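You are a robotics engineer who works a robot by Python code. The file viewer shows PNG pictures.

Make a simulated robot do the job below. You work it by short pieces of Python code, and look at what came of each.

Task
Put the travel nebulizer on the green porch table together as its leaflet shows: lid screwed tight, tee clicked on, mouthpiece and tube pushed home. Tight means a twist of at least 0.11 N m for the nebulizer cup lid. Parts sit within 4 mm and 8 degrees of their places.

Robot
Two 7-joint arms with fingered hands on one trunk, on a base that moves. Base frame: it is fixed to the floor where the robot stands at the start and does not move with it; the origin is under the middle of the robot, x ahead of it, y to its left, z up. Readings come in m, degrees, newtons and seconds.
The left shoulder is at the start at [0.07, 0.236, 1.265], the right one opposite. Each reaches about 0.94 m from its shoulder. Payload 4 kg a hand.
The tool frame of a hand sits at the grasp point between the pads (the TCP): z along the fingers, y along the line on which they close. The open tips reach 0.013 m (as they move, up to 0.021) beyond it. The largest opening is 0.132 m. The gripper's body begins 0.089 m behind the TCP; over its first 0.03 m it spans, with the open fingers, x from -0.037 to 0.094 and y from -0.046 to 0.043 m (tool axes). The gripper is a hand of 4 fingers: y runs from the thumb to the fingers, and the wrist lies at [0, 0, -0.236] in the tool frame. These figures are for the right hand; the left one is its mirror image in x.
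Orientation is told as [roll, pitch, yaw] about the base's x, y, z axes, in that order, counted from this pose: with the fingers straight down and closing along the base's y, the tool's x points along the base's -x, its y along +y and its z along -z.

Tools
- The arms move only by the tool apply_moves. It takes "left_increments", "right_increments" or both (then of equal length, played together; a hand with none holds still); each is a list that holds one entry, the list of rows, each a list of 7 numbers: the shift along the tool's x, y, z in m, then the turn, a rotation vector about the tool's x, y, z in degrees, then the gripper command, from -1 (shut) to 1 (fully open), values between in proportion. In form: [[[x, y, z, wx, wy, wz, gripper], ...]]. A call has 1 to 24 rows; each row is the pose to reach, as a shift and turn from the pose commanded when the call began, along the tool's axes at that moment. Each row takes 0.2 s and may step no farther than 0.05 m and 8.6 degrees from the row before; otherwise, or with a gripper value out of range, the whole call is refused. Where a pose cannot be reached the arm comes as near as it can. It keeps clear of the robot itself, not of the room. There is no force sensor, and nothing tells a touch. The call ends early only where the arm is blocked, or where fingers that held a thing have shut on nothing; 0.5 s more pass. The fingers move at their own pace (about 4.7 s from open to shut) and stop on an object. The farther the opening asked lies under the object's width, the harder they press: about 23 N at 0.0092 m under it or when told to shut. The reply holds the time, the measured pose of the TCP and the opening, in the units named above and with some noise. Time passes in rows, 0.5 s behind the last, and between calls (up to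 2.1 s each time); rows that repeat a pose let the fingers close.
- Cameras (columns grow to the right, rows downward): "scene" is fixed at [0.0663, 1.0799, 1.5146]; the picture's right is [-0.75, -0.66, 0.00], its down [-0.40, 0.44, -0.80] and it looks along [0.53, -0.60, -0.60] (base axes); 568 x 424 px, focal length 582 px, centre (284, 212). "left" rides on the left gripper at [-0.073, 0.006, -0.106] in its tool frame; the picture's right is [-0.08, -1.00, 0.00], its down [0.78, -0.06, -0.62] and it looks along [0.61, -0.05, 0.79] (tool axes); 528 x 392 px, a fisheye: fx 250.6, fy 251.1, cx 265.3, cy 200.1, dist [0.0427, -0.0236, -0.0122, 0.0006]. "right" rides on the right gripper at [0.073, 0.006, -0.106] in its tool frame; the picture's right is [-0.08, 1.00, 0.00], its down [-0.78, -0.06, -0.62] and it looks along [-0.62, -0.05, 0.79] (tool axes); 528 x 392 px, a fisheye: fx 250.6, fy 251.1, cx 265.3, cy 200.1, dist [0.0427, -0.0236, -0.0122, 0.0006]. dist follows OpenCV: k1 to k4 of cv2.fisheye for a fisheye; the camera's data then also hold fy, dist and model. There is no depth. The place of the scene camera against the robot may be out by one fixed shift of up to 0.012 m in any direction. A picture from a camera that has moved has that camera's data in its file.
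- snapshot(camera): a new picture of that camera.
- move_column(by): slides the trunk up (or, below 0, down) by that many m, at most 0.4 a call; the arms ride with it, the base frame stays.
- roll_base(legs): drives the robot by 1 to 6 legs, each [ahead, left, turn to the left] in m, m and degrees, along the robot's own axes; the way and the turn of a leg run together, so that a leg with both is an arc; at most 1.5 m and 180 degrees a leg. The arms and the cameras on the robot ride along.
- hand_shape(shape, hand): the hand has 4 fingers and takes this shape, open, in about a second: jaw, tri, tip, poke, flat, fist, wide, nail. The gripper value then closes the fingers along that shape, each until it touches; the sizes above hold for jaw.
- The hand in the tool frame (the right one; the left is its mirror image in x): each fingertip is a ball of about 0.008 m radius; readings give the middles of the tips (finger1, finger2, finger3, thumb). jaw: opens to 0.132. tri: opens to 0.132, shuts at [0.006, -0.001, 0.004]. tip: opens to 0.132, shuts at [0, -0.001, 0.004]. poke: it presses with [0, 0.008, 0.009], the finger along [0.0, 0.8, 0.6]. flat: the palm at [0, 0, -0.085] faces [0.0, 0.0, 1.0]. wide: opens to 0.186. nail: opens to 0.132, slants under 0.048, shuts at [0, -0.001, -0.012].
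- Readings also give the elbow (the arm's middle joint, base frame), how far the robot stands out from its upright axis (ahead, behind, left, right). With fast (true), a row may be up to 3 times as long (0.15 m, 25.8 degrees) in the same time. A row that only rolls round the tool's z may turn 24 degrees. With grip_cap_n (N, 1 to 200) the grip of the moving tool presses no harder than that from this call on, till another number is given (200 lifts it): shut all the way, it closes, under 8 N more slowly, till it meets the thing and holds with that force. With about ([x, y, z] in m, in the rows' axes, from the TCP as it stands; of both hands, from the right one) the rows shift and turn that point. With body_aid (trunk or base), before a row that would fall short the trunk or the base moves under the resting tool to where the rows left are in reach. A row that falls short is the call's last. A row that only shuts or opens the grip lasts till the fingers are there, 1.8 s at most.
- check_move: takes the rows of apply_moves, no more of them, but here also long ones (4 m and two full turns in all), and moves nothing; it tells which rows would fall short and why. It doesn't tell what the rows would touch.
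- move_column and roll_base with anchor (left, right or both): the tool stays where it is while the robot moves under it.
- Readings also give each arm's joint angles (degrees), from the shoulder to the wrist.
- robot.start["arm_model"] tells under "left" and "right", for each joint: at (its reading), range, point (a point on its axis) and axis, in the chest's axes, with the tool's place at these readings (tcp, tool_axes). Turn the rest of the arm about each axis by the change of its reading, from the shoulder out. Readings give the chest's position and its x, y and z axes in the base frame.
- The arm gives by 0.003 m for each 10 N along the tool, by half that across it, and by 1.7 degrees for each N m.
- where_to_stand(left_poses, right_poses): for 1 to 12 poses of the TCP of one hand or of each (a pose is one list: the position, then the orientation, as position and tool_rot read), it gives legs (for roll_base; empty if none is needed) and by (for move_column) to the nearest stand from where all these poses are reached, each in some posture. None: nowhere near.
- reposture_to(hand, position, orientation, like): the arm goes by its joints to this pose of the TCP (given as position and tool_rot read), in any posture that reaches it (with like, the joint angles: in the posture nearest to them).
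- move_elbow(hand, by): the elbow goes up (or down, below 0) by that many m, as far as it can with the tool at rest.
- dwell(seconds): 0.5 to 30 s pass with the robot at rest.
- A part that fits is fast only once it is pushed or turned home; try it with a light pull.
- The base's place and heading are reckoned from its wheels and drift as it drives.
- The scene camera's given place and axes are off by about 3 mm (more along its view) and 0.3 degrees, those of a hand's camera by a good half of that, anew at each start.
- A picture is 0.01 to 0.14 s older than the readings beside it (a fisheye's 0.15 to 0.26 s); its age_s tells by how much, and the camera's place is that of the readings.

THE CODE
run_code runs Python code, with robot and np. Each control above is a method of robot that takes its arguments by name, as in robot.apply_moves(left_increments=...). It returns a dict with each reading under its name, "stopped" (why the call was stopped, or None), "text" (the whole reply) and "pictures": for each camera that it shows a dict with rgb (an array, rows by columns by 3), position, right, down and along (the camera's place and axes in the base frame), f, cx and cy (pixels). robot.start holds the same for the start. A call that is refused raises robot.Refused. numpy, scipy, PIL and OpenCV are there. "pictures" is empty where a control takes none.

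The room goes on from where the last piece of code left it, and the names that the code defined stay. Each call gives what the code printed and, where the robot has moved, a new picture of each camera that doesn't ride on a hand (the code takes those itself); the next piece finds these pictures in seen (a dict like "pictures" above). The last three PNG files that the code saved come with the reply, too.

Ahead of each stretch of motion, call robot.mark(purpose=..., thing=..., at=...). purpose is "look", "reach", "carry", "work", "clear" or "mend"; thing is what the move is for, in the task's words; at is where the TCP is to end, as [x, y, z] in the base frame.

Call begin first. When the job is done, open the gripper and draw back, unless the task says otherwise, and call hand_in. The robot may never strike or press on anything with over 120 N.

Request:
begin()

```text
The code runs in /workdir/runs/start0.
time_s: 0.0
left_position: [0.3211, 0.4936, 1.1283]
left_tool_rot: [-0.1, 0.0, 0.0]
left_gripper_width: 0.1318
left_shape: jaw
left_fingertips: [[-0.0231, 0.0743, 0.0039], [0.0004, 0.0743, 0.0048], [0.0234, 0.074, 0.0048], [0.0003, -0.0758, 0.004]]
left_joint angles: [17.6, 135.2, -18.7, 124.6, -66.1, 36.7, -152.2]
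left_elbow: [0.0261, 0.4892, 1.5007]
right_position: [0.4779, 0.0835, 1.1759]
right_tool_rot: [-0.1, 0.1, 0.0]
right_gripper_width: 0.1321
right_shape: jaw
right_fingertips: [[0.0235, 0.0744, 0.0044], [0.0, 0.0738, 0.0045], [-0.0227, 0.0735, 0.0052], [0.0002, -0.075, 0.0043]]
right_joint angles: [129.0, -3.9, -101.6, 79.8, -83.7, 40.7, 81.9]
right_elbow: [0.3433, -0.1815, 1.4773]
trunk travel left (down, up): [-0.744, 0.196]
robot x, y, heading: [0.0007, 0.0014, 0.1]
stands out: [0.527, 0.288, 0.577, 0.294]
chest position: [0.0037, 0.0038, 1.2651]
chest axes: [[1.0, 0.0, -0.0025], [0.0, 1.0, -0.0021], [0.0025, 0.0021, 1.0]]
at 0 s; pictures: scene
```

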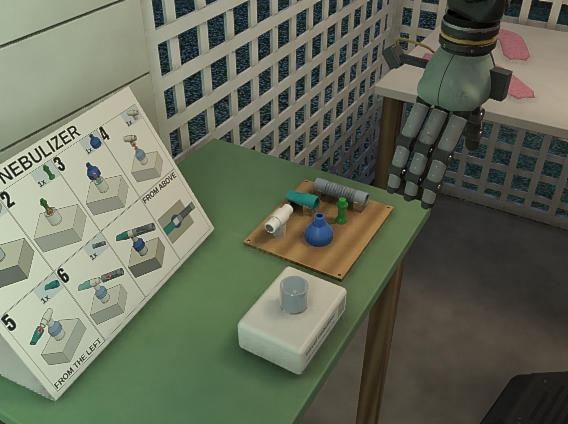

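```python
from PIL import Image
import cv2, json
print(robot.start.keys())
print(robot.start['text'])
print(robot.start['arm_model'])
def save(rgb,name,scale=1,crop=None):
    im=Image.fromarray(np.asarray(rgb).astype(np.uint8))
    if crop: im=im.crop(crop)
    if scale!=1: im=im.resize((int(im.width*scale),int(im.height*scale)),Image.LANCZOS)
    im.save(name)
P0={}
for c in ['scene','left','right']:
    r=robot.snapshot(camera=c)
    P0[c]=r['pictures'][c]
    print({k:v for k,v in P0[c].items() if k!='rgb'})
    save(P0[c]['rgb'],c+'0.png',2)
print(r.keys())
```

```text
dict_keys(['stopped', 'text', 'time_s', 'left_position', 'left_tool_rot', 'left_gripper_width', 'left_shape', 'left_fingertips', 'left_joint angles', 'left_elbow', 'right_position', 'right_tool_rot', 'right_gripper_width', 'right_shape', 'right_fingertips', 'right_joint angles', 'right_elbow', 'trunk travel left (down, up)', 'robot x, y, heading', 'stands out', 'chest position', 'chest axes', 'pictures', 'arm_model'])
time_s: 0.0
left_position: [0.3211, 0.4936, 1.1283]
left_tool_rot: [-0.1, 0.0, 0.0]
left_gripper_width: 0.1318
left_shape: jaw
left_fingertips: [[-0.0231, 0.0743, 0.0039], [0.0004, 0.0743, 0.0048], [0.0234, 0.074, 0.0048], [0.0003, -0.0758, 0.004]]
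left_joint angles: [17.6, 135.2, -18.7, 124.6, -66.1, 36.7, -152.2]
left_elbow: [0.0261, 0.4892, 1.5007]
right_position: [0.4779, 0.0835, 1.1759]
right_tool_rot: [-0.1, 0.1, 0.0]
right_gripper_width: 0.1321
right_shape: jaw
right_fingertips: [[0.0235, 0.0744, 0.0044], [0.0, 0.0738, 0.0045], [-0.0227, 0.0735, 0.0052], [0.0002, -0.075, 0.0043]]
right_joint angles: [129.0, -3.9, -101.6, 79.8, -83.7, 40.7, 81.9]
right_elbow: [0.3433, -0.1815, 1.4773]
trunk travel left (down, up): [-0.744, 0.196]
robot x, y, heading: [0.0007, 0.0014, 0.1]
stands out: [0.527, 0.288, 0.577, 0.294]
chest position: [0.0037, 0.0038, 1.2651]
chest axes: [[1.0, 0.0, -0.0025], [0.0, 1.0, -0.0021], [0.0025, 0.0021, 1.0]]
{'left': {'at': [17.64, 135.23, -18.68, 124.57, -66.1, 36.68, -152.17], 'range': [[-66.0, 170.0], [-23.0, 147.0], [-147.0, 147.0], [2.0, 144.0], [-84.0, 84.0], [-115.0, 115.0], [-172.0, 172.0]], 'point': [[0.0669, 0.1596, 0.0008], [0.0669, 0.2329, 0.0009], [0.0443, 0.3061, 0.0715], [0.022, 0.4842, 0.2386], [0.2922, 0.4471, 0.1671], [0.3142, 0.4887, 0.1043], [0.3144, 0.4888, 0.0493]], 'axis': [[0.0, -1.0, -0.0021], [0.9522, -0.0006, 0.3054], [0.2169, -0.7028, -0.6775], [-0.1012, 0.6741, -0.7317], [-0.3724, -0.7077, -0.6005], [-0.8844, 0.4667, -0.0015], [-0.0032, -0.0028, 1.0]], 'slides': [False, False, False, False, False, False, False], 'tcp': [0.315, 0.4894, -0.132], 'tool_axes': [[-1.0, -0.0002, -0.0032], [-0.0002, 1.0, 0.0028], [0.0032, 0.0028, -1.0]]}, 'right': {'at': [129.03, -3.87, -101.59, 79.81, -83.65, 40.72, 81.93], 'range': [[-66.0, 170.0], [-23.0, 147.0], [-147.0, 147.0], [2.0, 144.0], [-84.0, 84.0], [-115.0, 115.0], [-172.0, 172.0]], 'point': [[0.0669, -0.1649, 0.0001], [0.0669, -0.2381, 0.0], [0.1475, -0.2312, 0.0656], [0.3379, -0.1844, 0.2128], [0.4206, 0.0851, 0.2107],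 [0.4715, 0.078, 0.1514], [0.4717, 0.0782, 0.0964]], 'axis': [[0.0, -1.0, -0.0021], [0.6316, 0.0016, -0.7753], [0.7735, 0.0662, 0.6303], [-0.6293, 0.1988, 0.7513], [0.7479, -0.1078, 0.655], [0.1403, 0.9901, 0.0027], [0.0039, 0.0022, -1.0]], 'slides': [False, False, False, False, False, False, False], 'tcp': [0.4724, 0.0786, -0.085], 'tool_axes': [[-1.0, -0.0002, -0.0039], [-0.0002, 1.0, 0.0022], [0.0039, 0.0022, -1.0]]}}
{'position': array([0.0663, 1.0799, 1.5146]), 'right': array([-0.7469, -0.6649,  0.    ]), 'down': array([-0.3959,  0.4447, -0.8034]), 'along': array([ 0.5342, -0.6001, -0.5954]), 'f': 582.5, 'cx': 284.0, 'cy': 212.0, 'age_s': 0.027}
{'position': array([0.3945, 0.5005, 1.2357]), 'right': array([ 0.0776, -0.997 ,  0.0023]), 'down': array([-0.7831, -0.0595,  0.6191]), 'along': array([-0.6171, -0.0498, -0.7853]), 'f': 250.6, 'cx': 265.3, 'cy': 200.1, 'fy': 251.1, 'dist': array([ 0.0427, -0.0236, -0.0122,  0.0006]), 'model': 'fisheye', 'age_s': 0.224}
{'position': array([0.4057, 0.0895, 1.2835]), 'right': array([ 0.0769,  0.997 , -0.0032]), 'down': array([ 0.7853, -0.0585,  0.6163]), 'along': array([ 0.6143, -0.05  , -0.7875]), 'f': 250.6, 'cx': 265.3, 'cy': 200.1, 'fy': 251.1, 'dist': array([ 0.0427, -0.0236, -0.0122,  0.0006]), 'model': 'fisheye', 'age_s': 0.207}
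dict_keys(['stopped', 'text', 'taken', 'pictures'])
at 0 s; pictures: scene0.png, left0.png, right0.png
```

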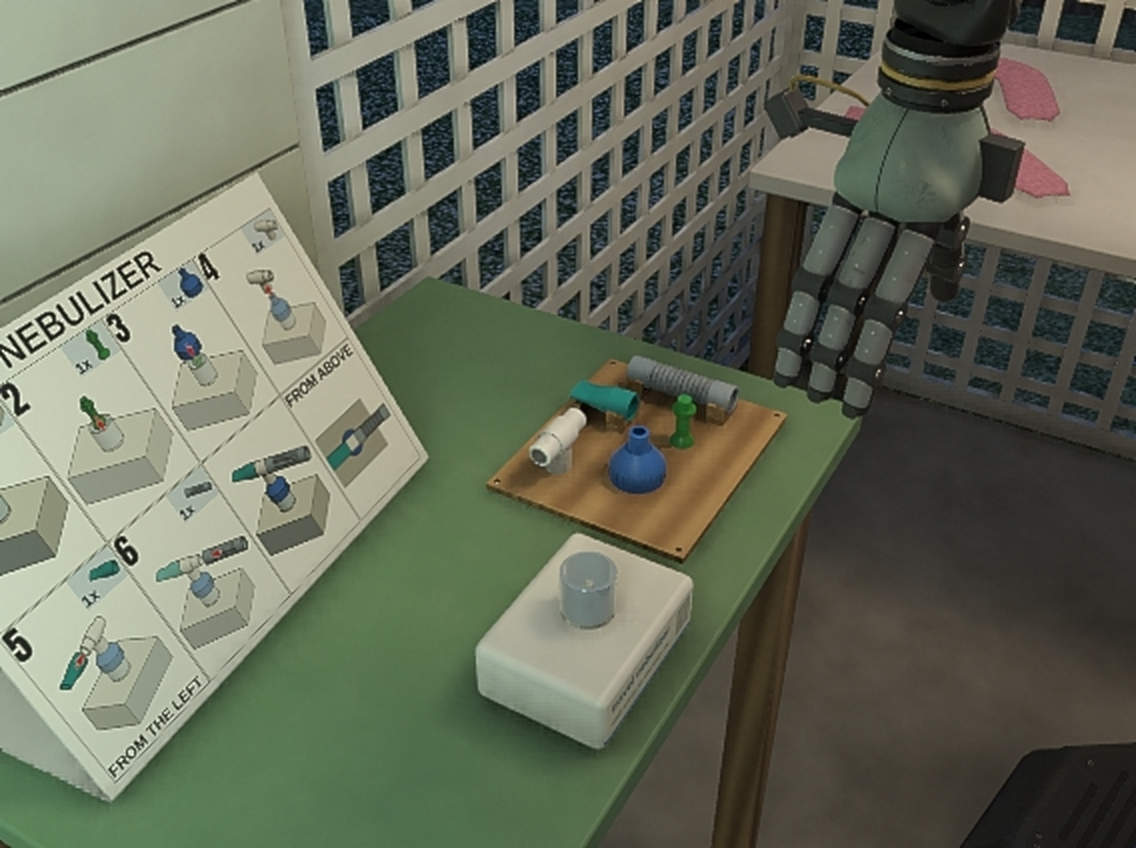

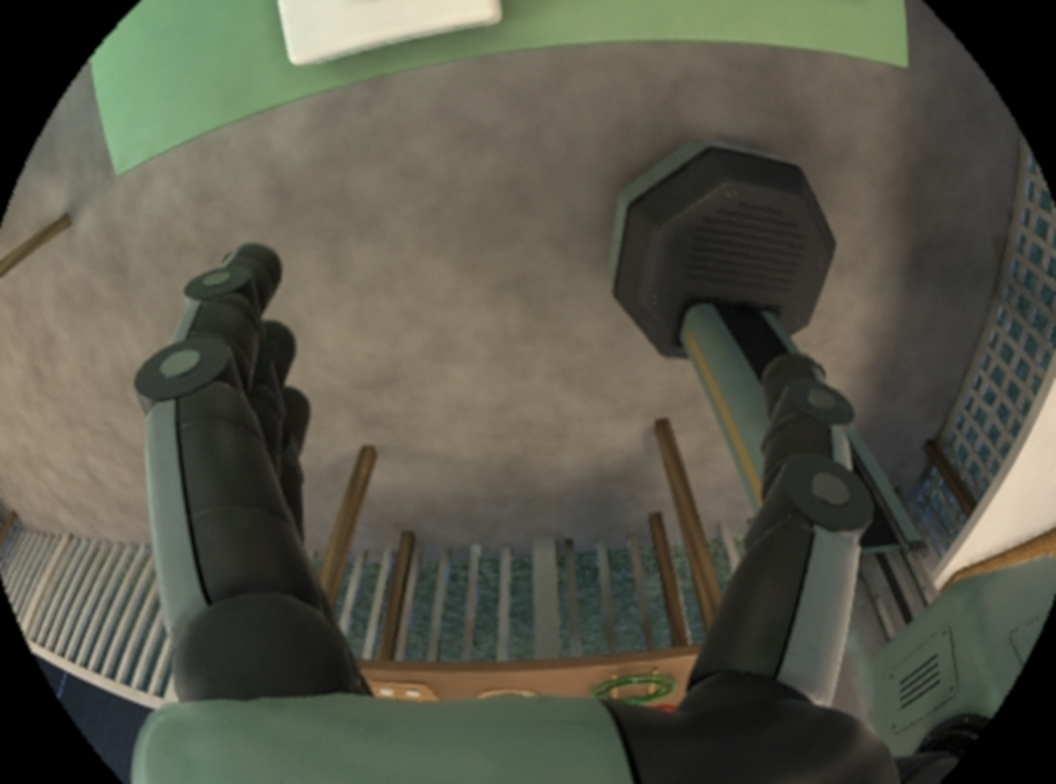

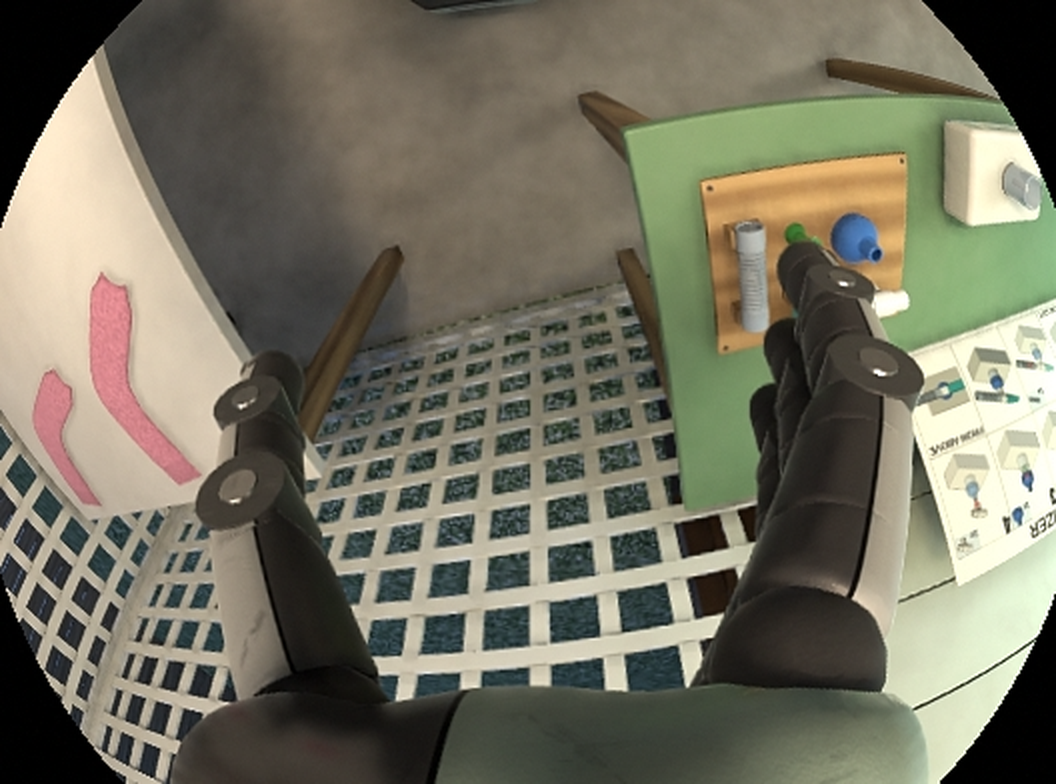

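```python
def snap(c,n=6):
    acc=None
    for i in range(n):
        p=robot.snapshot(camera=c)['pictures'][c]
        if acc is None:
            acc={k:(np.array(v,float) if k in('rgb','position','right','down','along') else v) for k,v in p.items()}
        else:
            for k in ('rgb','position','right','down','along'): acc[k]+=np.array(p[k],float)
    for k in ('rgb','position','right','down','along'): acc[k]/=n
    return acc
S0=snap('scene',10); R0=snap('right',10); L0=snap('left',6)
save(S0['rgb'],'a.png',5,(0,80,220,290))
save(S0['rgb'],'b.png',5,(0,190,220,410))
save(S0['rgb'],'c.png',7,(235,165,400,285))
```

```text
at 0 s; pictures: a.png, b.png, c.png
```

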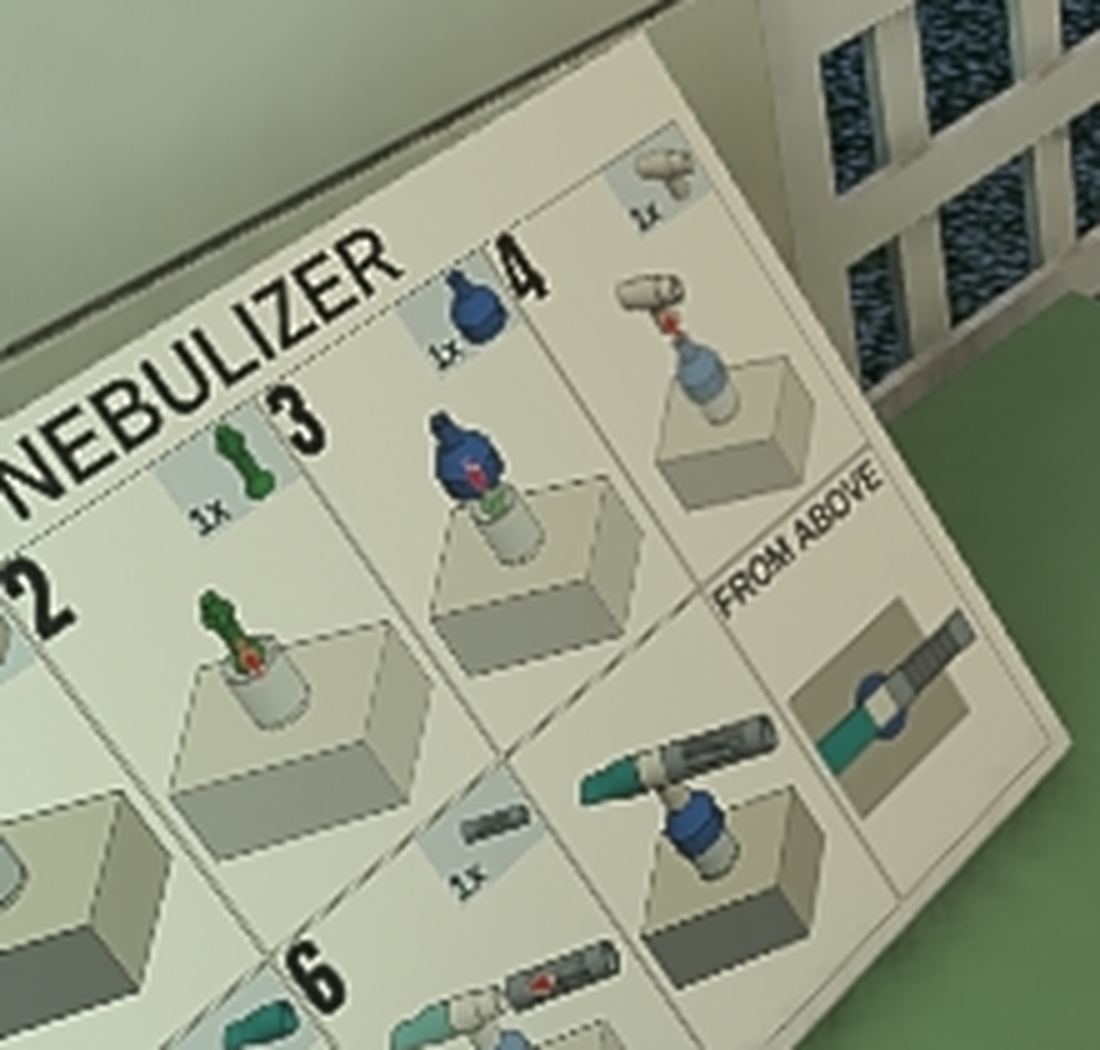

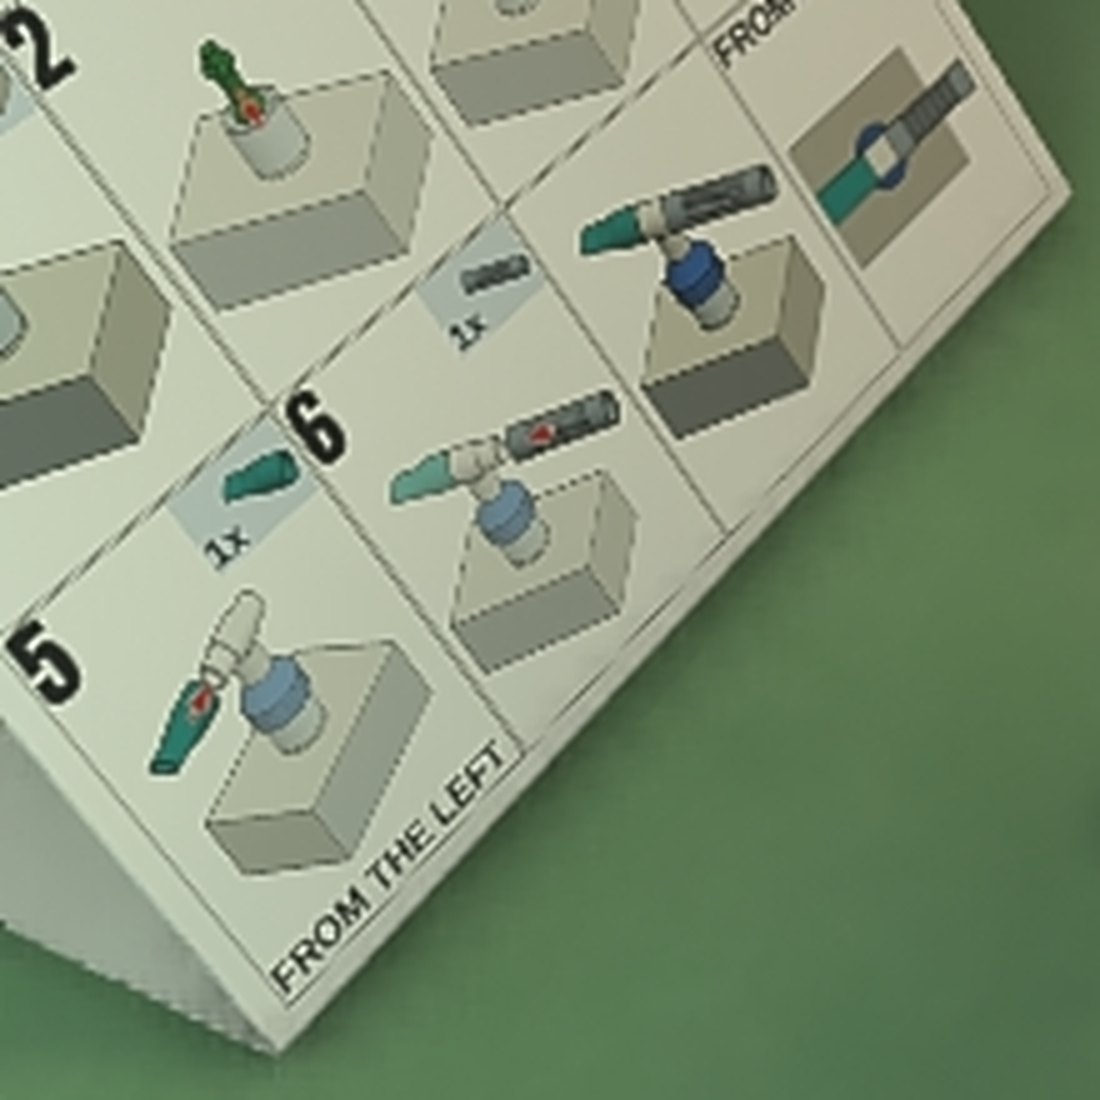

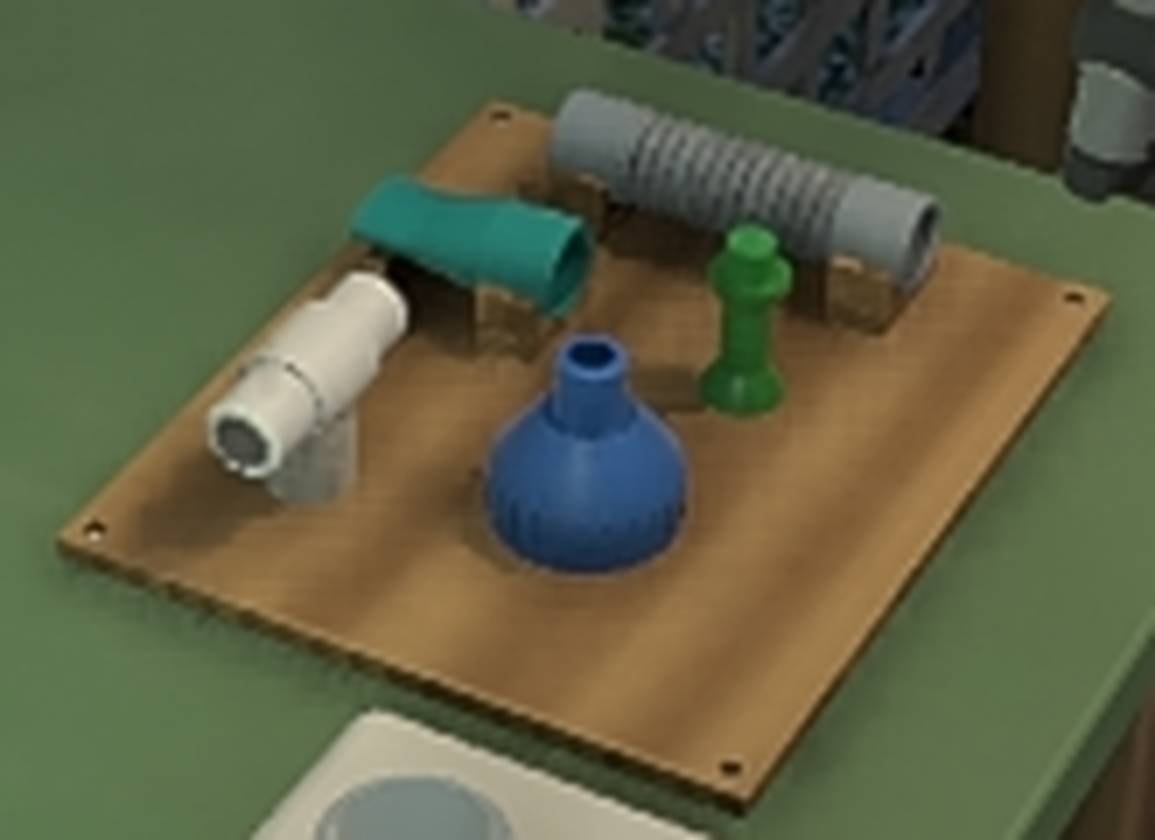

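```python
save(S0['rgb'],'a.png',8,(230,255,360,385))
save(R0['rgb'],'b.png',6,(340,45,528,190))
save(L0['rgb'],'c.png',6,(120,0,280,60))
```

```text
at 0 s; pictures: a.png, b.png, c.png
```

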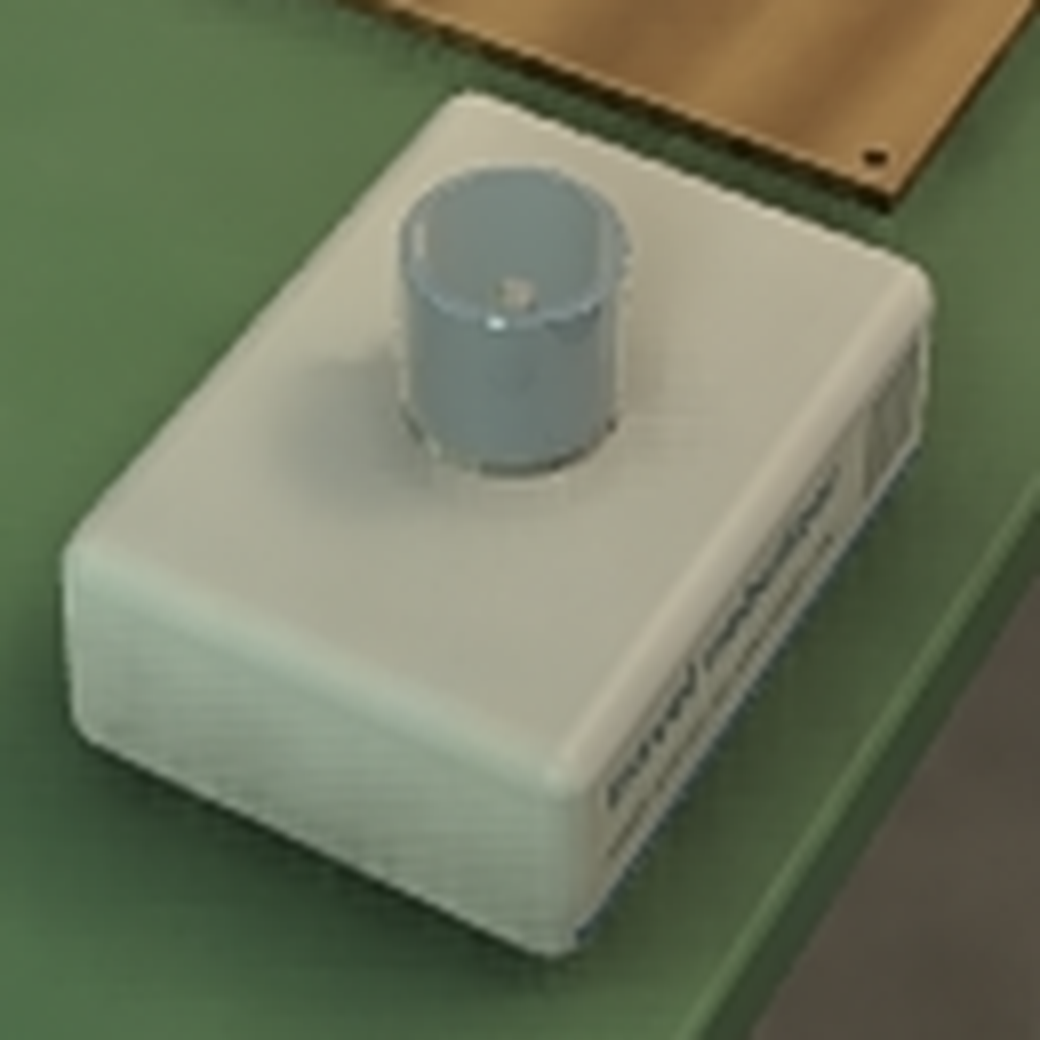

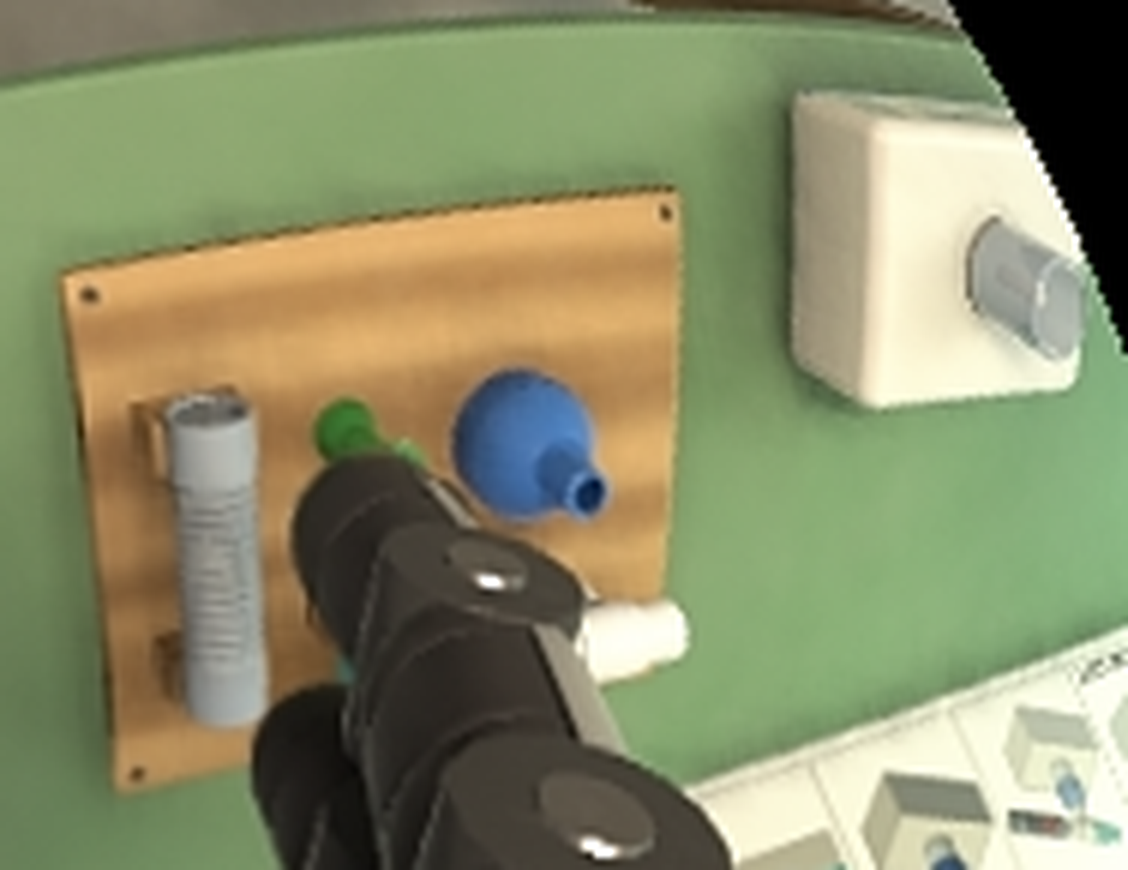

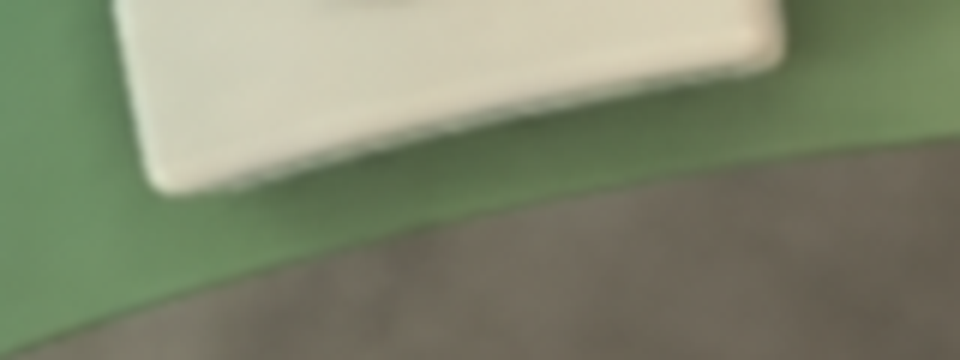

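```python
from scipy.spatial.transform import Rotation as Rot
from scipy.optimize import least_squares
np.set_printoptions(precision=4,suppress=True,linewidth=160)
def camR(c):
    M=np.stack([c['right'],c['down'],c['along']],1).astype(float)
    U,_,Vt=np.linalg.svd(M); return U@Vt
def ray(c,uv):
    u,v=uv
    if c.get('model')=='fisheye':
        x=(u-c['cx'])/c['f']; y=(v-c['cy'])/c['fy']; td=np.hypot(x,y); k=c['dist']; t=td
        for i in range(20):
            f=t*(1+k[0]*t**2+k[1]*t**4+k[2]*t**6+k[3]*t**8)-td
            t-=f/(1+3*k[0]*t**2+5*k[1]*t**4+7*k[2]*t**6+9*k[3]*t**8)
        d=np.array([np.sin(t)*x/max(td,1e-9),np.sin(t)*y/max(td,1e-9),np.cos(t)])
    else:
        d=np.array([(u-c['cx'])/c['f'],(v-c['cy'])/c['f'],1]); d/=np.linalg.norm(d)
    return np.array(c['position'],float),camR(c)@d
def proj(c,X):
    X=np.asarray(X,float); q=(X-c['position'])@camR(c)
    if c.get('model')=='fisheye':
        r=np.hypot(q[...,0],q[...,1]); t=np.arctan2(r,q[...,2]); k=c['dist']
        td=t*(1+k[0]*t**2+k[1]*t**4+k[2]*t**6+k[3]*t**8)
        td=np.where(t>1.35,10,td)
        return np.stack([c['cx']+c['f']*td*q[...,0]/np.maximum(r,1e-12),c['cy']+c['fy']*td*q[...,1]/np.maximum(r,1e-12)],-1)
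    return np.stack([c['cx']+c['f']*q[...,0]/q[...,2],c['cy']+c['f']*q[...,1]/q[...,2]],-1)
def tri(*obs):
    A=np.zeros((3,3)); b=np.zeros(3); rs=[]
    for c,uv in obs:
        o,d=ray(c,uv); M=np.eye(3)-np.outer(d,d); A+=M; b+=M@o; rs.append((o,M))
    X=np.linalg.solve(A,b)
    return X,np.array([np.linalg.norm(M@(X-o)) for o,M in rs])
def atz(c,uv,z):
    o,d=ray(c,uv); return o+d*(z-o[2])/d[2]
def un(x0,y0,s): return lambda u,v:(x0+u/s,y0+v/s)
sc=un(235,165,7); sa=un(230,255,8); rb=un(340,45,6); lc=un(120,0,6)
pairs={'screw near-left':(sc(731,768),rb(665,212)),'screw near-right':(sc(1074,297),rb(90,294)),'screw far-right':(sc(500,117),rb(137,775)),
'lid top':(sc(592,354),rb(586,492)),'cup top':(sa(514,246),rb(1060,308)),'tube near end':(sc(922,245),rb(208,410)),'baffle base':(sc(742,385),rb(345,428))}
for k,(a,b) in pairs.items(): print(k,*tri((S0,a),(R0,b)))
print(tri((S0,sa(560,790)),(L0,lc(160,185))))
```

```text
screw near-left [0.4817 0.4644 0.8323] [0.0047 0.0047]
screw near-right [0.5268 0.246  0.8343] [0.0047 0.0047]
screw far-right [0.7073 0.2834 0.8326] [0.0052 0.0052]
lid top [0.5705 0.4112 0.8836] [0.0054 0.0054]
cup top [0.4632 0.606  0.9191] [0.0046 0.0046]
tube near end [0.5573 0.2803 0.8558] [0.0046 0.0046]
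baffle base [0.5707 0.3421 0.8344] [0.0056 0.0056]
(array([0.4004, 0.667 , 0.8759]), array([0.003, 0.003]))
at 0 s; pictures: none, as the robot has not moved
```

```python
def view(c,center,fov,size=900,up=None,f=None):
    """virtual pinhole view from camera c aimed at a 3D point"""
    a=np.asarray(center,float)-c['position']; a/=np.linalg.norm(a)
    dn=-np.asarray(up,float) if up is not None else np.array(c['down'],float)
    dn=dn-a*(dn@a); dn/=np.linalg.norm(dn); rt=np.cross(dn,a)
    W,H=(size,size) if np.isscalar(size) else size
    f=W/2/np.tan(np.radians(fov/2))
    v=dict(position=np.array(c['position'],float),right=rt,down=dn,along=a,f=f,cx=W/2,cy=H/2)
    uu,vv=np.meshgrid(np.arange(W)+.5,np.arange(H)+.5)
    D=a+((uu-W/2)/f)[...,None]*rt+((vv-H/2)/f)[...,None]*dn
    m=(proj(c,c['position']+D)-0.5).astype(np.float32)
    v['rgb']=np.clip(cv2.remap(np.asarray(c['rgb'],np.float32),m[...,0],m[...,1],cv2.INTER_CUBIC),0,255)
    return v
RB=np.diag([-1.,1,-1])
def rpy2R(r): return Rot.from_euler('xyz',r,degrees=True).as_matrix()@RB
def R2rpy(R): return Rot.from_matrix(R@RB.T).as_euler('xyz',degrees=True)
st=robot.start
tips=np.array(st['right_position'])+np.array(st['right_fingertips'])@rpy2R(st['right_tool_rot']).T
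print(proj(S0,tips))
im=cv2.resize(S0['rgb'][20:220,370:530].astype(np.uint8),None,fx=5,fy=5,interpolation=cv2.INTER_CUBIC)
im=np.clip(255*(im/255.)**0.6,0,255).astype(np.uint8)
for t in tips:
    u=proj(S0,t); rr=582.5*.008/np.linalg.norm(t-S0['position'])
    cv2.circle(im,(int((u[0]-370)*5),int((u[1]-20)*5)),int(rr*5),(255,0,0),1)
save(im,'a.png')
for z in (0.878,):
    C=[atz(S0,sa(*p),z) for p in [(465,85),(940,275),(562,785),(58,545)]]
    print(np.array(C)); print([np.linalg.norm(C[i]-C[(i+1)%4]) for i in range(4)], [np.degrees(np.arctan2(*(C[i]-C[(i+1)%4])[1::-1])) for i in range(4)])
print('table',[atz(S0,(u/2,v/2),0.828) for u,v in [(860,420),(585,848),(430,280)]])
print('leaflet',[atz(S0,(u/2,v/2),0.828) for u,v in [(110,800),(428,458)]])
print(proj(L0,[0.066,1.08,0]),proj(L0,[0.066,1.08,1.0]))
```

```text
[[479.0907  38.1767]
 [466.2808  34.8533]
 [454.0847  32.1191]
 [505.1906  13.328 ]]
[[0.5347 0.5436 0.878 ]
 [0.4291 0.5236 0.878 ]
 [0.4027 0.6682 0.878 ]
 [0.5073 0.6872 0.878 ]]
[np.float64(0.10739237380937999), np.float64(0.14698846183347242), np.float64(0.10631391483675146), np.float64(0.1461010551211234)] [np.float64(10.728826471397237), np.float64(-79.62292768078083), np.float64(-169.74799604390998), np.float64(100.7993160926984)]
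table [array([0.4699, 0.1898, 0.828 ]), array([0.3596, 0.7335, 0.828 ]), array([0.9958, 0.2823, 0.828 ])]
leaflet [array([0.6287, 0.9231, 0.828 ]), array([0.7457, 0.5172, 0.828 ])]
[148.4977  95.3857] [  6.1947 233.1369]
at 0 s; pictures: a.png
```

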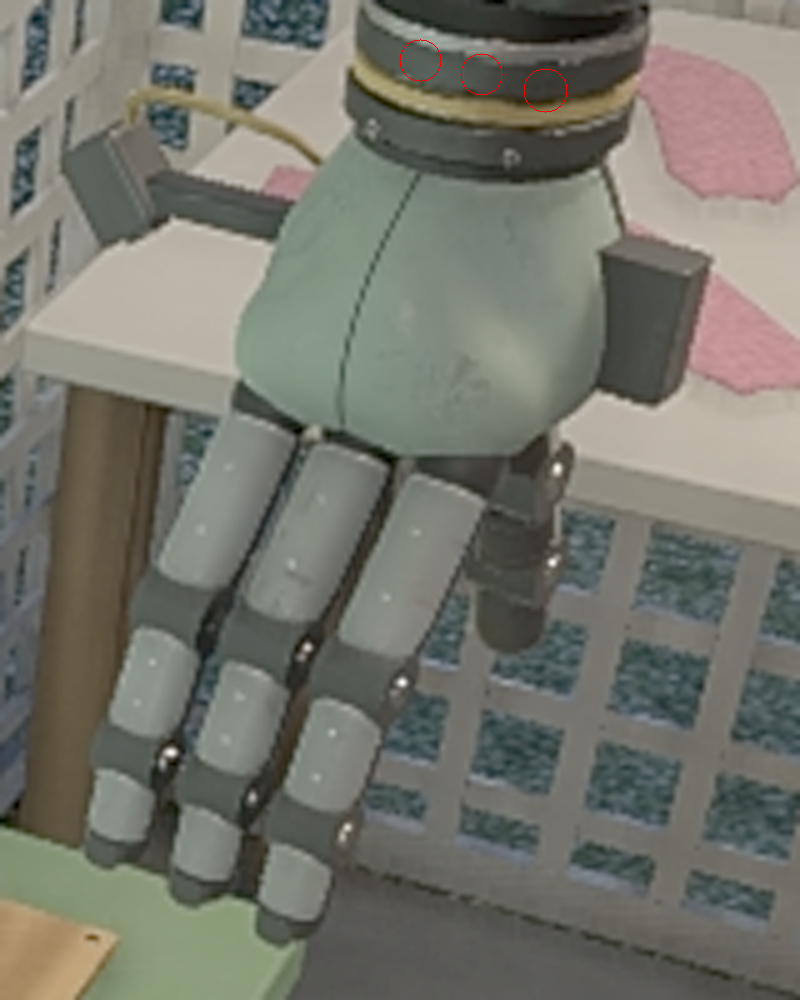

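```python
tips=np.array(st['left_position'])+np.array(st['left_fingertips'])@rpy2R(st['left_tool_rot']).T
print(proj(S0,tips))
x0,y0,s=380,120,9
im=cv2.resize(S0['rgb'][y0:220,x0:490].astype(np.uint8),None,fx=s,fy=s,interpolation=cv2.INTER_CUBIC)
im=np.clip(255*(im/255.)**0.6,0,255).astype(np.uint8)
for t in tips:
    u=proj(S0,t); rr=582.5*.008/np.linalg.norm(t-S0['position'])
    print((u-[x0,y0])*s)
    cv2.circle(im,(int((u[0]-x0)*s),int((u[1]-y0)*s)),int(rr*s),(255,0,0),1)
save(im,'a.png')
# leaflet, rectified
src=np.float32([[645/5,80+28/5],[1072/5,190+190/5],[280/5,190+1055/5]])
B1=atz(S0,src[1],0.828);B0=atz(S0,src[2],0.828)
ex=(B1-B0)/np.linalg.norm(B1-B0)
o,d=ray(S0,src[0]); T1=o+d*((B1-o)@ex)/(d@ex)
print(B0,B1,T1)
def plane_img(c,O,ex,ey,w,h,res):
    uu,vv=np.meshgrid((np.arange(int(w/res))+.5)*res,(np.arange(int(h/res))+.5)*res)
    m=(proj(c,O+uu[...,None]*ex+vv[...,None]*ey)-.5).astype(np.float32)
    return np.clip(cv2.remap(np.asarray(c['rgb'],np.float32),m[...,0],m[...,1],cv2.INTER_CUBIC),0,255)
ey=(B1-T1)/np.linalg.norm(B1-T1)
LEAF=(B0+T1-B1,ex,ey,np.linalg.norm(B1-B0),np.linalg.norm(B1-T1))
save(plane_img(S0,*LEAF,0.0003),'b.png')
```

```text
[[396.4758 191.5841]
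 [413.5985 199.8593]
 [431.2073 207.5087]
 [474.3271 149.8118]]
[148.2824 644.2566]
[302.3867 718.7335]
[460.866  787.5784]
[848.9436 268.3061]
[0.6262 0.9231 0.828 ] [0.7475 0.5145 0.828 ] [0.8903 0.557  1.0909]
at 0 s; pictures: a.png, b.png
```

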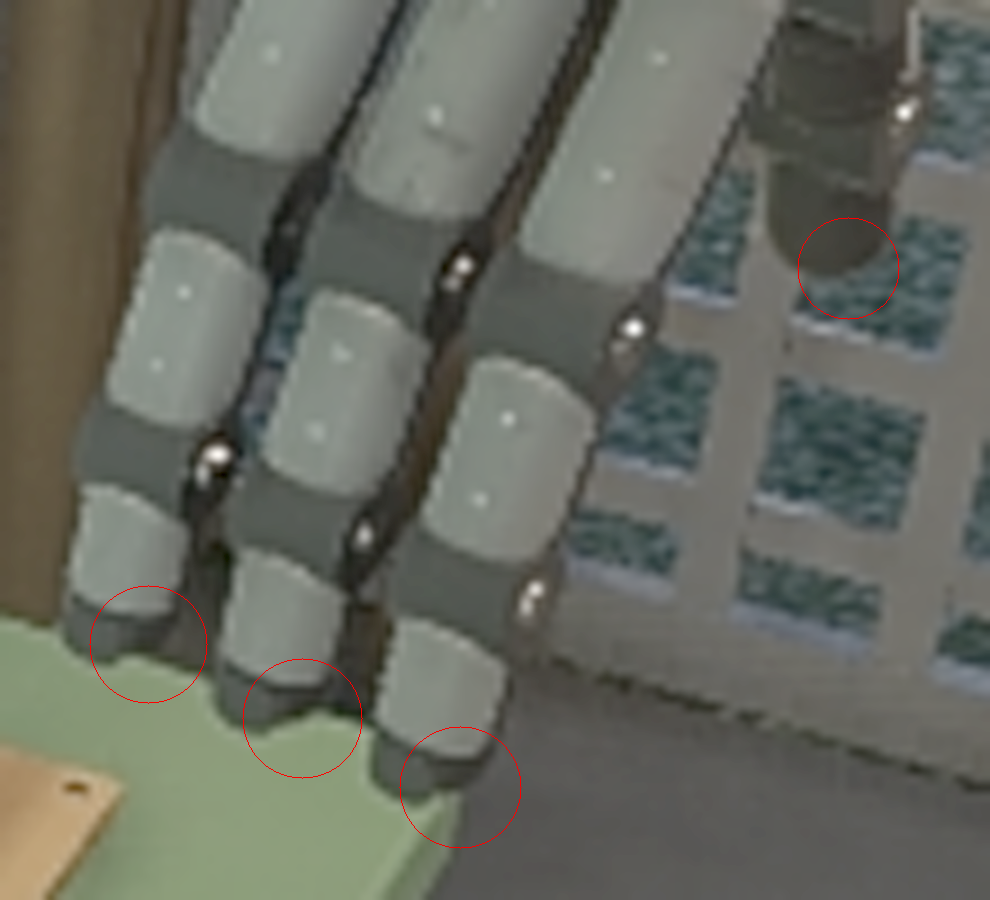

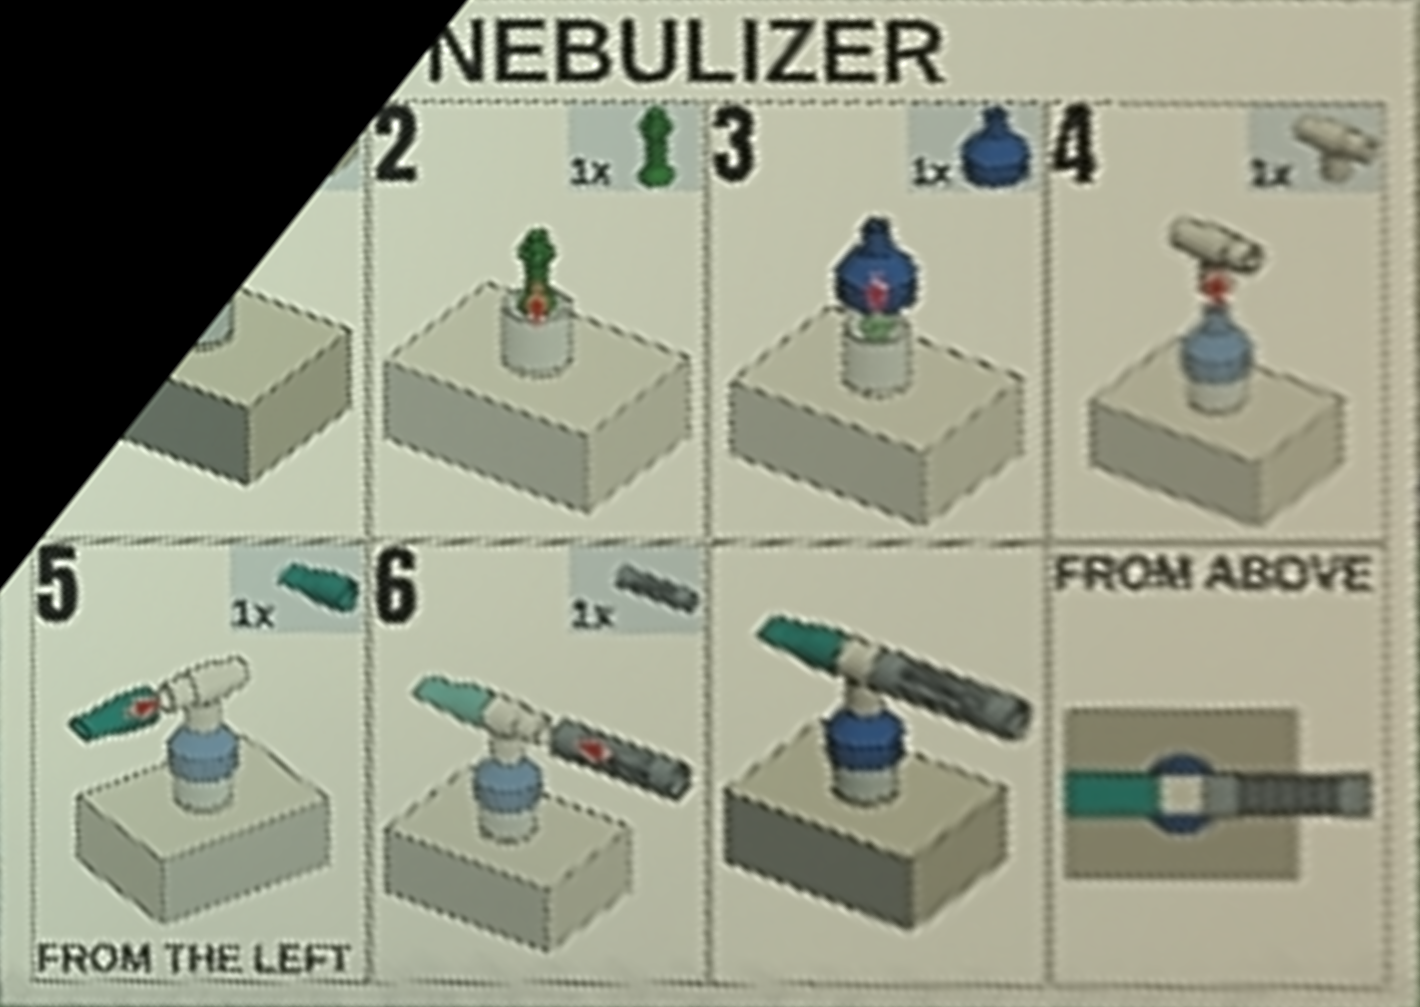

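```python
def shifted(c,d):
    c2=dict(c); c2['position']=c['position']+d; return c2
tipobs=np.array([[122,600],[278,671],[432,742],[828,220]])/9+[380,120]
def res(d):
    c=shifted(S0,d); r=[]
    for k,(a,b) in pairs.items():
        X,_=tri((c,a),(R0,b)); r+=list(proj(c,X)-a)+list(proj(R0,X)-b)
    r+=list((proj(c,tips)-tipobs).ravel()); r+=list(d/0.008)
    return r
o=least_squares(res,np.zeros(3)); print(o.x,np.abs(o.fun).max()); dS=o.x
S0c=shifted(S0,dS)
for k,(a,b) in pairs.items(): print(k,*tri((S0c,a),(R0,b)))
# finger joints of left finger1, from its own camera: side caps lie about x=-0.033
RL=rpy2R(st['left_tool_rot']); pL=np.array(st['left_position'])
for nm,uv,x in [('PIP',(181/2,364/2),-0.035),('DIP',(217/2,279/2),-0.033),('tIP',(831/2,489/2),-0.012),('tDIP',(822/2,399/2),-0.011)]:
    o_,d=ray(L0,uv); o_=RL.T@(o_-pL); d=RL.T@d; print(nm,o_+d*(x-o_[0])/d[0])
AM=st['arm_model']
def fk(h,q,full=False):
    m=AM[h]; R=np.eye(3); t=np.zeros(3); pts=[]; axs=[]
    for i in range(7):
        p=np.array(m['point'][i]); a=np.array(m['axis'][i]); a=a/np.linalg.norm(a)
        pts.append(R@p+t); axs.append(R@a)
        Ri=Rot.from_rotvec(a*np.radians(q[i]-m['at'][i])).as_matrix()
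        t=R@(p-Ri@p)+t; R=R@Ri
    P=R@np.array(m['tcp'])+t; RR=R@np.array(m['tool_axes']).T
    return (P,RR,np.array(pts),np.array(axs)) if full else (P,RR)
def ik(h,P,R,q0,base=(0,0,0),zc=1.265,w=0.002,qref=None):
    Rz=Rot.from_euler('z',base[2],degrees=True).as_matrix(); c=np.array([base[0],base[1],zc])
    Pc=Rz.T@(P-c); Rc=Rz.T@R; rg=np.array(AM[h]['range']); mid=rg.mean(1); hf=(rg[:,1]-rg[:,0])/2
    def f(q):
        p,r=fk(h,q)
        reg=((q-mid)/hf)**3*[1,1,1,1,1,1,0.1] if qref is None else (q-qref)/90*[1,1,1,1,1,1,0.1]
        return np.r_[(p-Pc),0.2*Rot.from_matrix(r@Rc.T).as_rotvec(),w*reg]
    o=least_squares(f,np.clip(q0,rg[:,0]+1,rg[:,1]-1),bounds=(rg[:,0],rg[:,1]))
    pts=fk(h,o.x,True)[2]@Rz.T+c
    return o.x,np.linalg.norm(o.fun[:6]),pts
print(fk('right',st['right_joint angles']))
```

```text
[-0.0026 -0.0057 -0.0096] 1.2009932373324503
screw near-left [0.4788 0.4647 0.8297] [0.0012 0.0012]
screw near-right [0.5245 0.2462 0.83  ] [0.0012 0.0012]
screw far-right [0.7042 0.283  0.8295] [0.0009 0.0009]
lid top [0.5674 0.4112 0.8807] [0.0014 0.0014]
cup top [0.4599 0.6058 0.9171] [0.0008 0.0008]
tube near end [0.5548 0.2805 0.852 ] [0.0009 0.0009]
baffle base [0.568  0.3422 0.8311] [0.0017 0.0017]
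PIP [-0.035   0.0554 -0.055 ]
DIP [-0.033   0.0684 -0.022 ]
tIP [-0.012  -0.0562 -0.0512]
tDIP [-0.011  -0.07   -0.0205]
(array([ 0.4724,  0.0785, -0.0853]), array([[-1.    , -0.0003,  0.0037],
       [-0.0003,  1.    ,  0.0011],
       [-0.0037,  0.0011, -1.    ]]))
at 0 s; pictures: none, as the robot has not moved
```

```python
def Rz(a): return Rot.from_euler('z',a,degrees=True).as_matrix()
def Rdown(yaw): return Rz(yaw)@RB
YB=10.5
xb=Rz(YB)[:,0]; yb=Rz(YB)[:,1]; ez=np.array([0,0,1.])
cup=np.array([0.460,0.606,0.917])
def Rleft(tilt,yaw):
    x_=Rz(yaw)[:,0]; t=np.radians(tilt)
    z=np.sin(t)*x_-np.cos(t)*ez; x=np.cos(t)*x_+np.sin(t)*ez
    return np.stack([x,np.cross(z,x),z],1)
PLg=cup-0.037*xb; PLg[2]=0.857
rng=np.random.default_rng(0)
for base in [(0,0.42,10),(-0.02,0.45,10),(0,0.45,0),(0,0.36,20)]:
    print('BASE',base)
    sols=[]
    rg=np.array(AM['left']['range'])
    for i in range(12):
        q,e,pts=ik('left',PLg,Rleft(65,YB),rng.uniform(rg[:,0],rg[:,1]),base)
        if e<1e-3 and not any(np.abs(q-s).max()<5 for s in sols): sols.append(q); print(' L',q.round(0),pts[3],proj(S0c,pts[3]),proj(S0c,pts[5]))
    q=np.array(st['right_joint angles'])
    for nm,P,yaw in [('baffle',[.568,.342,.88],45),('cup',[.46,.606,.93],45),('lid',[.567,.411,.845],180),('cup',[.46,.606,.92],180),('tee',[.65,.44,.87],101),('mouth',[.64,.36,.86],11),('mouth on',[.447,.675,.98],101),('tube',[.61,.29,.86],11),('tube on',[.477,.515,.98],101)]:
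        q,e,pts=ik('right',np.array(P),Rdown(yaw),q,base); print(' R',nm,q.round(0),round(e,4),pts[3])
```

```text
BASE (0, 0.42, 10)
 L [ -21.   15.  -46.  125.   53.  -27. -102.] [-0.0868  0.7089  0.9391] [718.923  642.6593] [471.5819 336.4981]
 L [  65.   28. -119.  125.  -52. -106.   78.] [0.2813 0.8465 1.1183] [270.4824 360.651 ] [471.5362 336.4818]
 R baffle [ 101.   28. -120.   93.  -65.    8.   29.] 0.0 [0.4431 0.1139 1.3083]
 R cup [ 106.  -10. -116.   81.  -64.   20.   57.] 0.0 [0.4151 0.3397 1.3457]
 R lid [  95.   18. -118.   84.  -64.    7. -103.] 0.0 [0.4553 0.1788 1.278 ]
 R cup [ 104.  -10. -116.   80.  -64.   19.  -79.] 0.0 [0.4169 0.3405 1.3369]
 R tee [  94.    5. -121.   56.  -66.   20.  -37.] 0.0 [0.4515 0.2517 1.2754]
 R mouth [  95.   19. -119.   70.  -65.   14.   52.] 0.0 [0.4546 0.1694 1.2789]
 R mouth on [ 112.  -22. -117.   68.  -64.   32.    1.] 0.0001 [0.3706 0.4004 1.3696]
 R tube [  96.   32. -119.   84.  -65.    8.   51.] 0.0 [0.4392 0.092  1.2848]
 R tube on [ 115.    5. -118.   98.  -62.   22.    1.] 0.0 [0.4237 0.2513 1.4012]
BASE (-0.02, 0.45, 10)
 L [ -18.    9.  -48.  120.   54.  -27. -105.] [-0.0852  0.7071  0.9295] [712.0628 643.5335] [471.5816 336.4975]
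 L [  64.   24. -116.  121.  -49. -104.   72.] [0.2709 0.8561 1.1111] [272.0057 380.1626] [471.5368 336.4923]
 R baffle [ 100.   31. -120.   90.  -65.    9.   24.] 0.0 [0.4189 0.1269 1.3048]
 R cup [ 106.   -5. -117.   84.  -63.   19.   55.] 0.0 [0.4052 0.3431 1.349 ]
 R lid [  94.   21. -118.   82.  -64.    8. -108.] 0.0 [0.4337 0.1892 1.2759]
 R cup [ 105.   -5. -117.   83.  -63.   18.  -81.] 0.0 [0.4071 0.3439 1.3403]
 R tee [  94.    7. -122.   53.  -67.   21.  -42.] 0.0 [0.4332 0.2703 1.2718]
 R mouth [  94.   21. -120.   66.  -66.   15.   46.] 0.0 [0.4338 0.1891 1.2749]
 R mouth on [ 112.  -17. -117.   72.  -64.   30.   -0.] 0.0 [0.3672 0.4038 1.3746]
 R tube [  96.   34. -119.   79.  -66.    9.   45.] 0.0 [0.416  0.1118 1.2812]
 R tube on [ 115.    9. -119.   98.  -62.   21.   -3.] 0.0 [0.4074 0.255  1.4003]
BASE (0, 0.45, 0)
 L [  56.   35. -112.  127.  -48. -114.   72.] [0.3093 0.8588 1.0871] [237.9111 375.2281] [471.5274 336.4909]
 L [ -28.   10.  -42.  127.   57.  -21. -105.] [-0.0757  0.7225  0.95  ] [705.4674 641.8857] [471.5814 336.4982]
 R baffle [ 100.   17. -120.   84.  -64.   12.   22.] 0.0 [0.4049 0.1368 1.3066]
 R cup [ 105.  -18. -115.   76.  -65.   21.   50.] 0.0 [0.381  0.3444 1.3385]
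 R lid [  94.    7. -118.   75.  -64.   11. -111.] 0.0 [0.4153 0.1984 1.2726]
 R cup [ 104.  -18. -115.   75.  -65.   20.  -86.] 0.0 [0.3828 0.3449 1.3294]
 R tee [  92.  -10. -127.   40.  -65.   30.  -45.] 0.0001 [0.4049 0.2978 1.2604]
 R mouth [  93.    5. -120.   56.  -66.   19.   43.] 0.0 [0.4156 0.2063 1.2681]
 R mouth on [ 98. -23. -96.  63. -82.  11. -15.] 0.0131 [0.3715 0.3763 1.3078]
 R tube [  95.   19. -119.   73.  -65.   13.   44.] 0.0 [0.404  0.1239 1.2812]
 R tube on [ 115.   -3. -116.   92.  -62.   24.   -6.] 0.0 [0.3864 0.2587 1.3967]
BASE (0, 0.36, 20)
 L [-10.  25. -51. 123.  45. -35. -89.] [-0.0944  0.7081  0.9429] [732.0504 647.5746] [471.5831 336.5049]
 L [  81.   15. -135.  122.  -58.  -95.   97.] [0.2727 0.7823 1.1932] [330.7375 258.8538] [471.5579 336.4483]
 R baffle [ 101.   35. -120.   98.  -65.    6.   37.] 0.0 [0.4847 0.096  1.3073]
 R cup [ 106.   -7. -118.   79.  -64.   21.   61.] 0.0 [0.4342 0.3361 1.3441]
 R lid [  95.   24. -118.   88.  -64.    5.  -95.] 0.0 [0.4927 0.1651 1.2788]
 R cup [ 104.   -7. -118.   78.  -64.   20.  -74.] 0.0 [0.4358 0.3371 1.3355]
 R tee [  95.   14. -120.   63.  -66.   17.  -29.] 0.0 [0.4864 0.2247 1.2812]
 R mouth [  96.   27. -119.   77.  -65.   11.   60.] 0.0 [0.4922 0.1418 1.2821]
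 R mouth on [ 111.  -19. -120.   63.  -65.   34.    4.] 0.0001 [0.3813 0.395  1.3642]
 R tube [  97.   40. -118.   91.  -66.    5.   59.] 0.0 [0.4793 0.0643 1.2845]
 R tube on [ 115.    8. -119.   98.  -62.   22.    7.] 0.0 [0.4537 0.2466 1.3999]
at 0 s; pictures: none, as the robot has not moved
```

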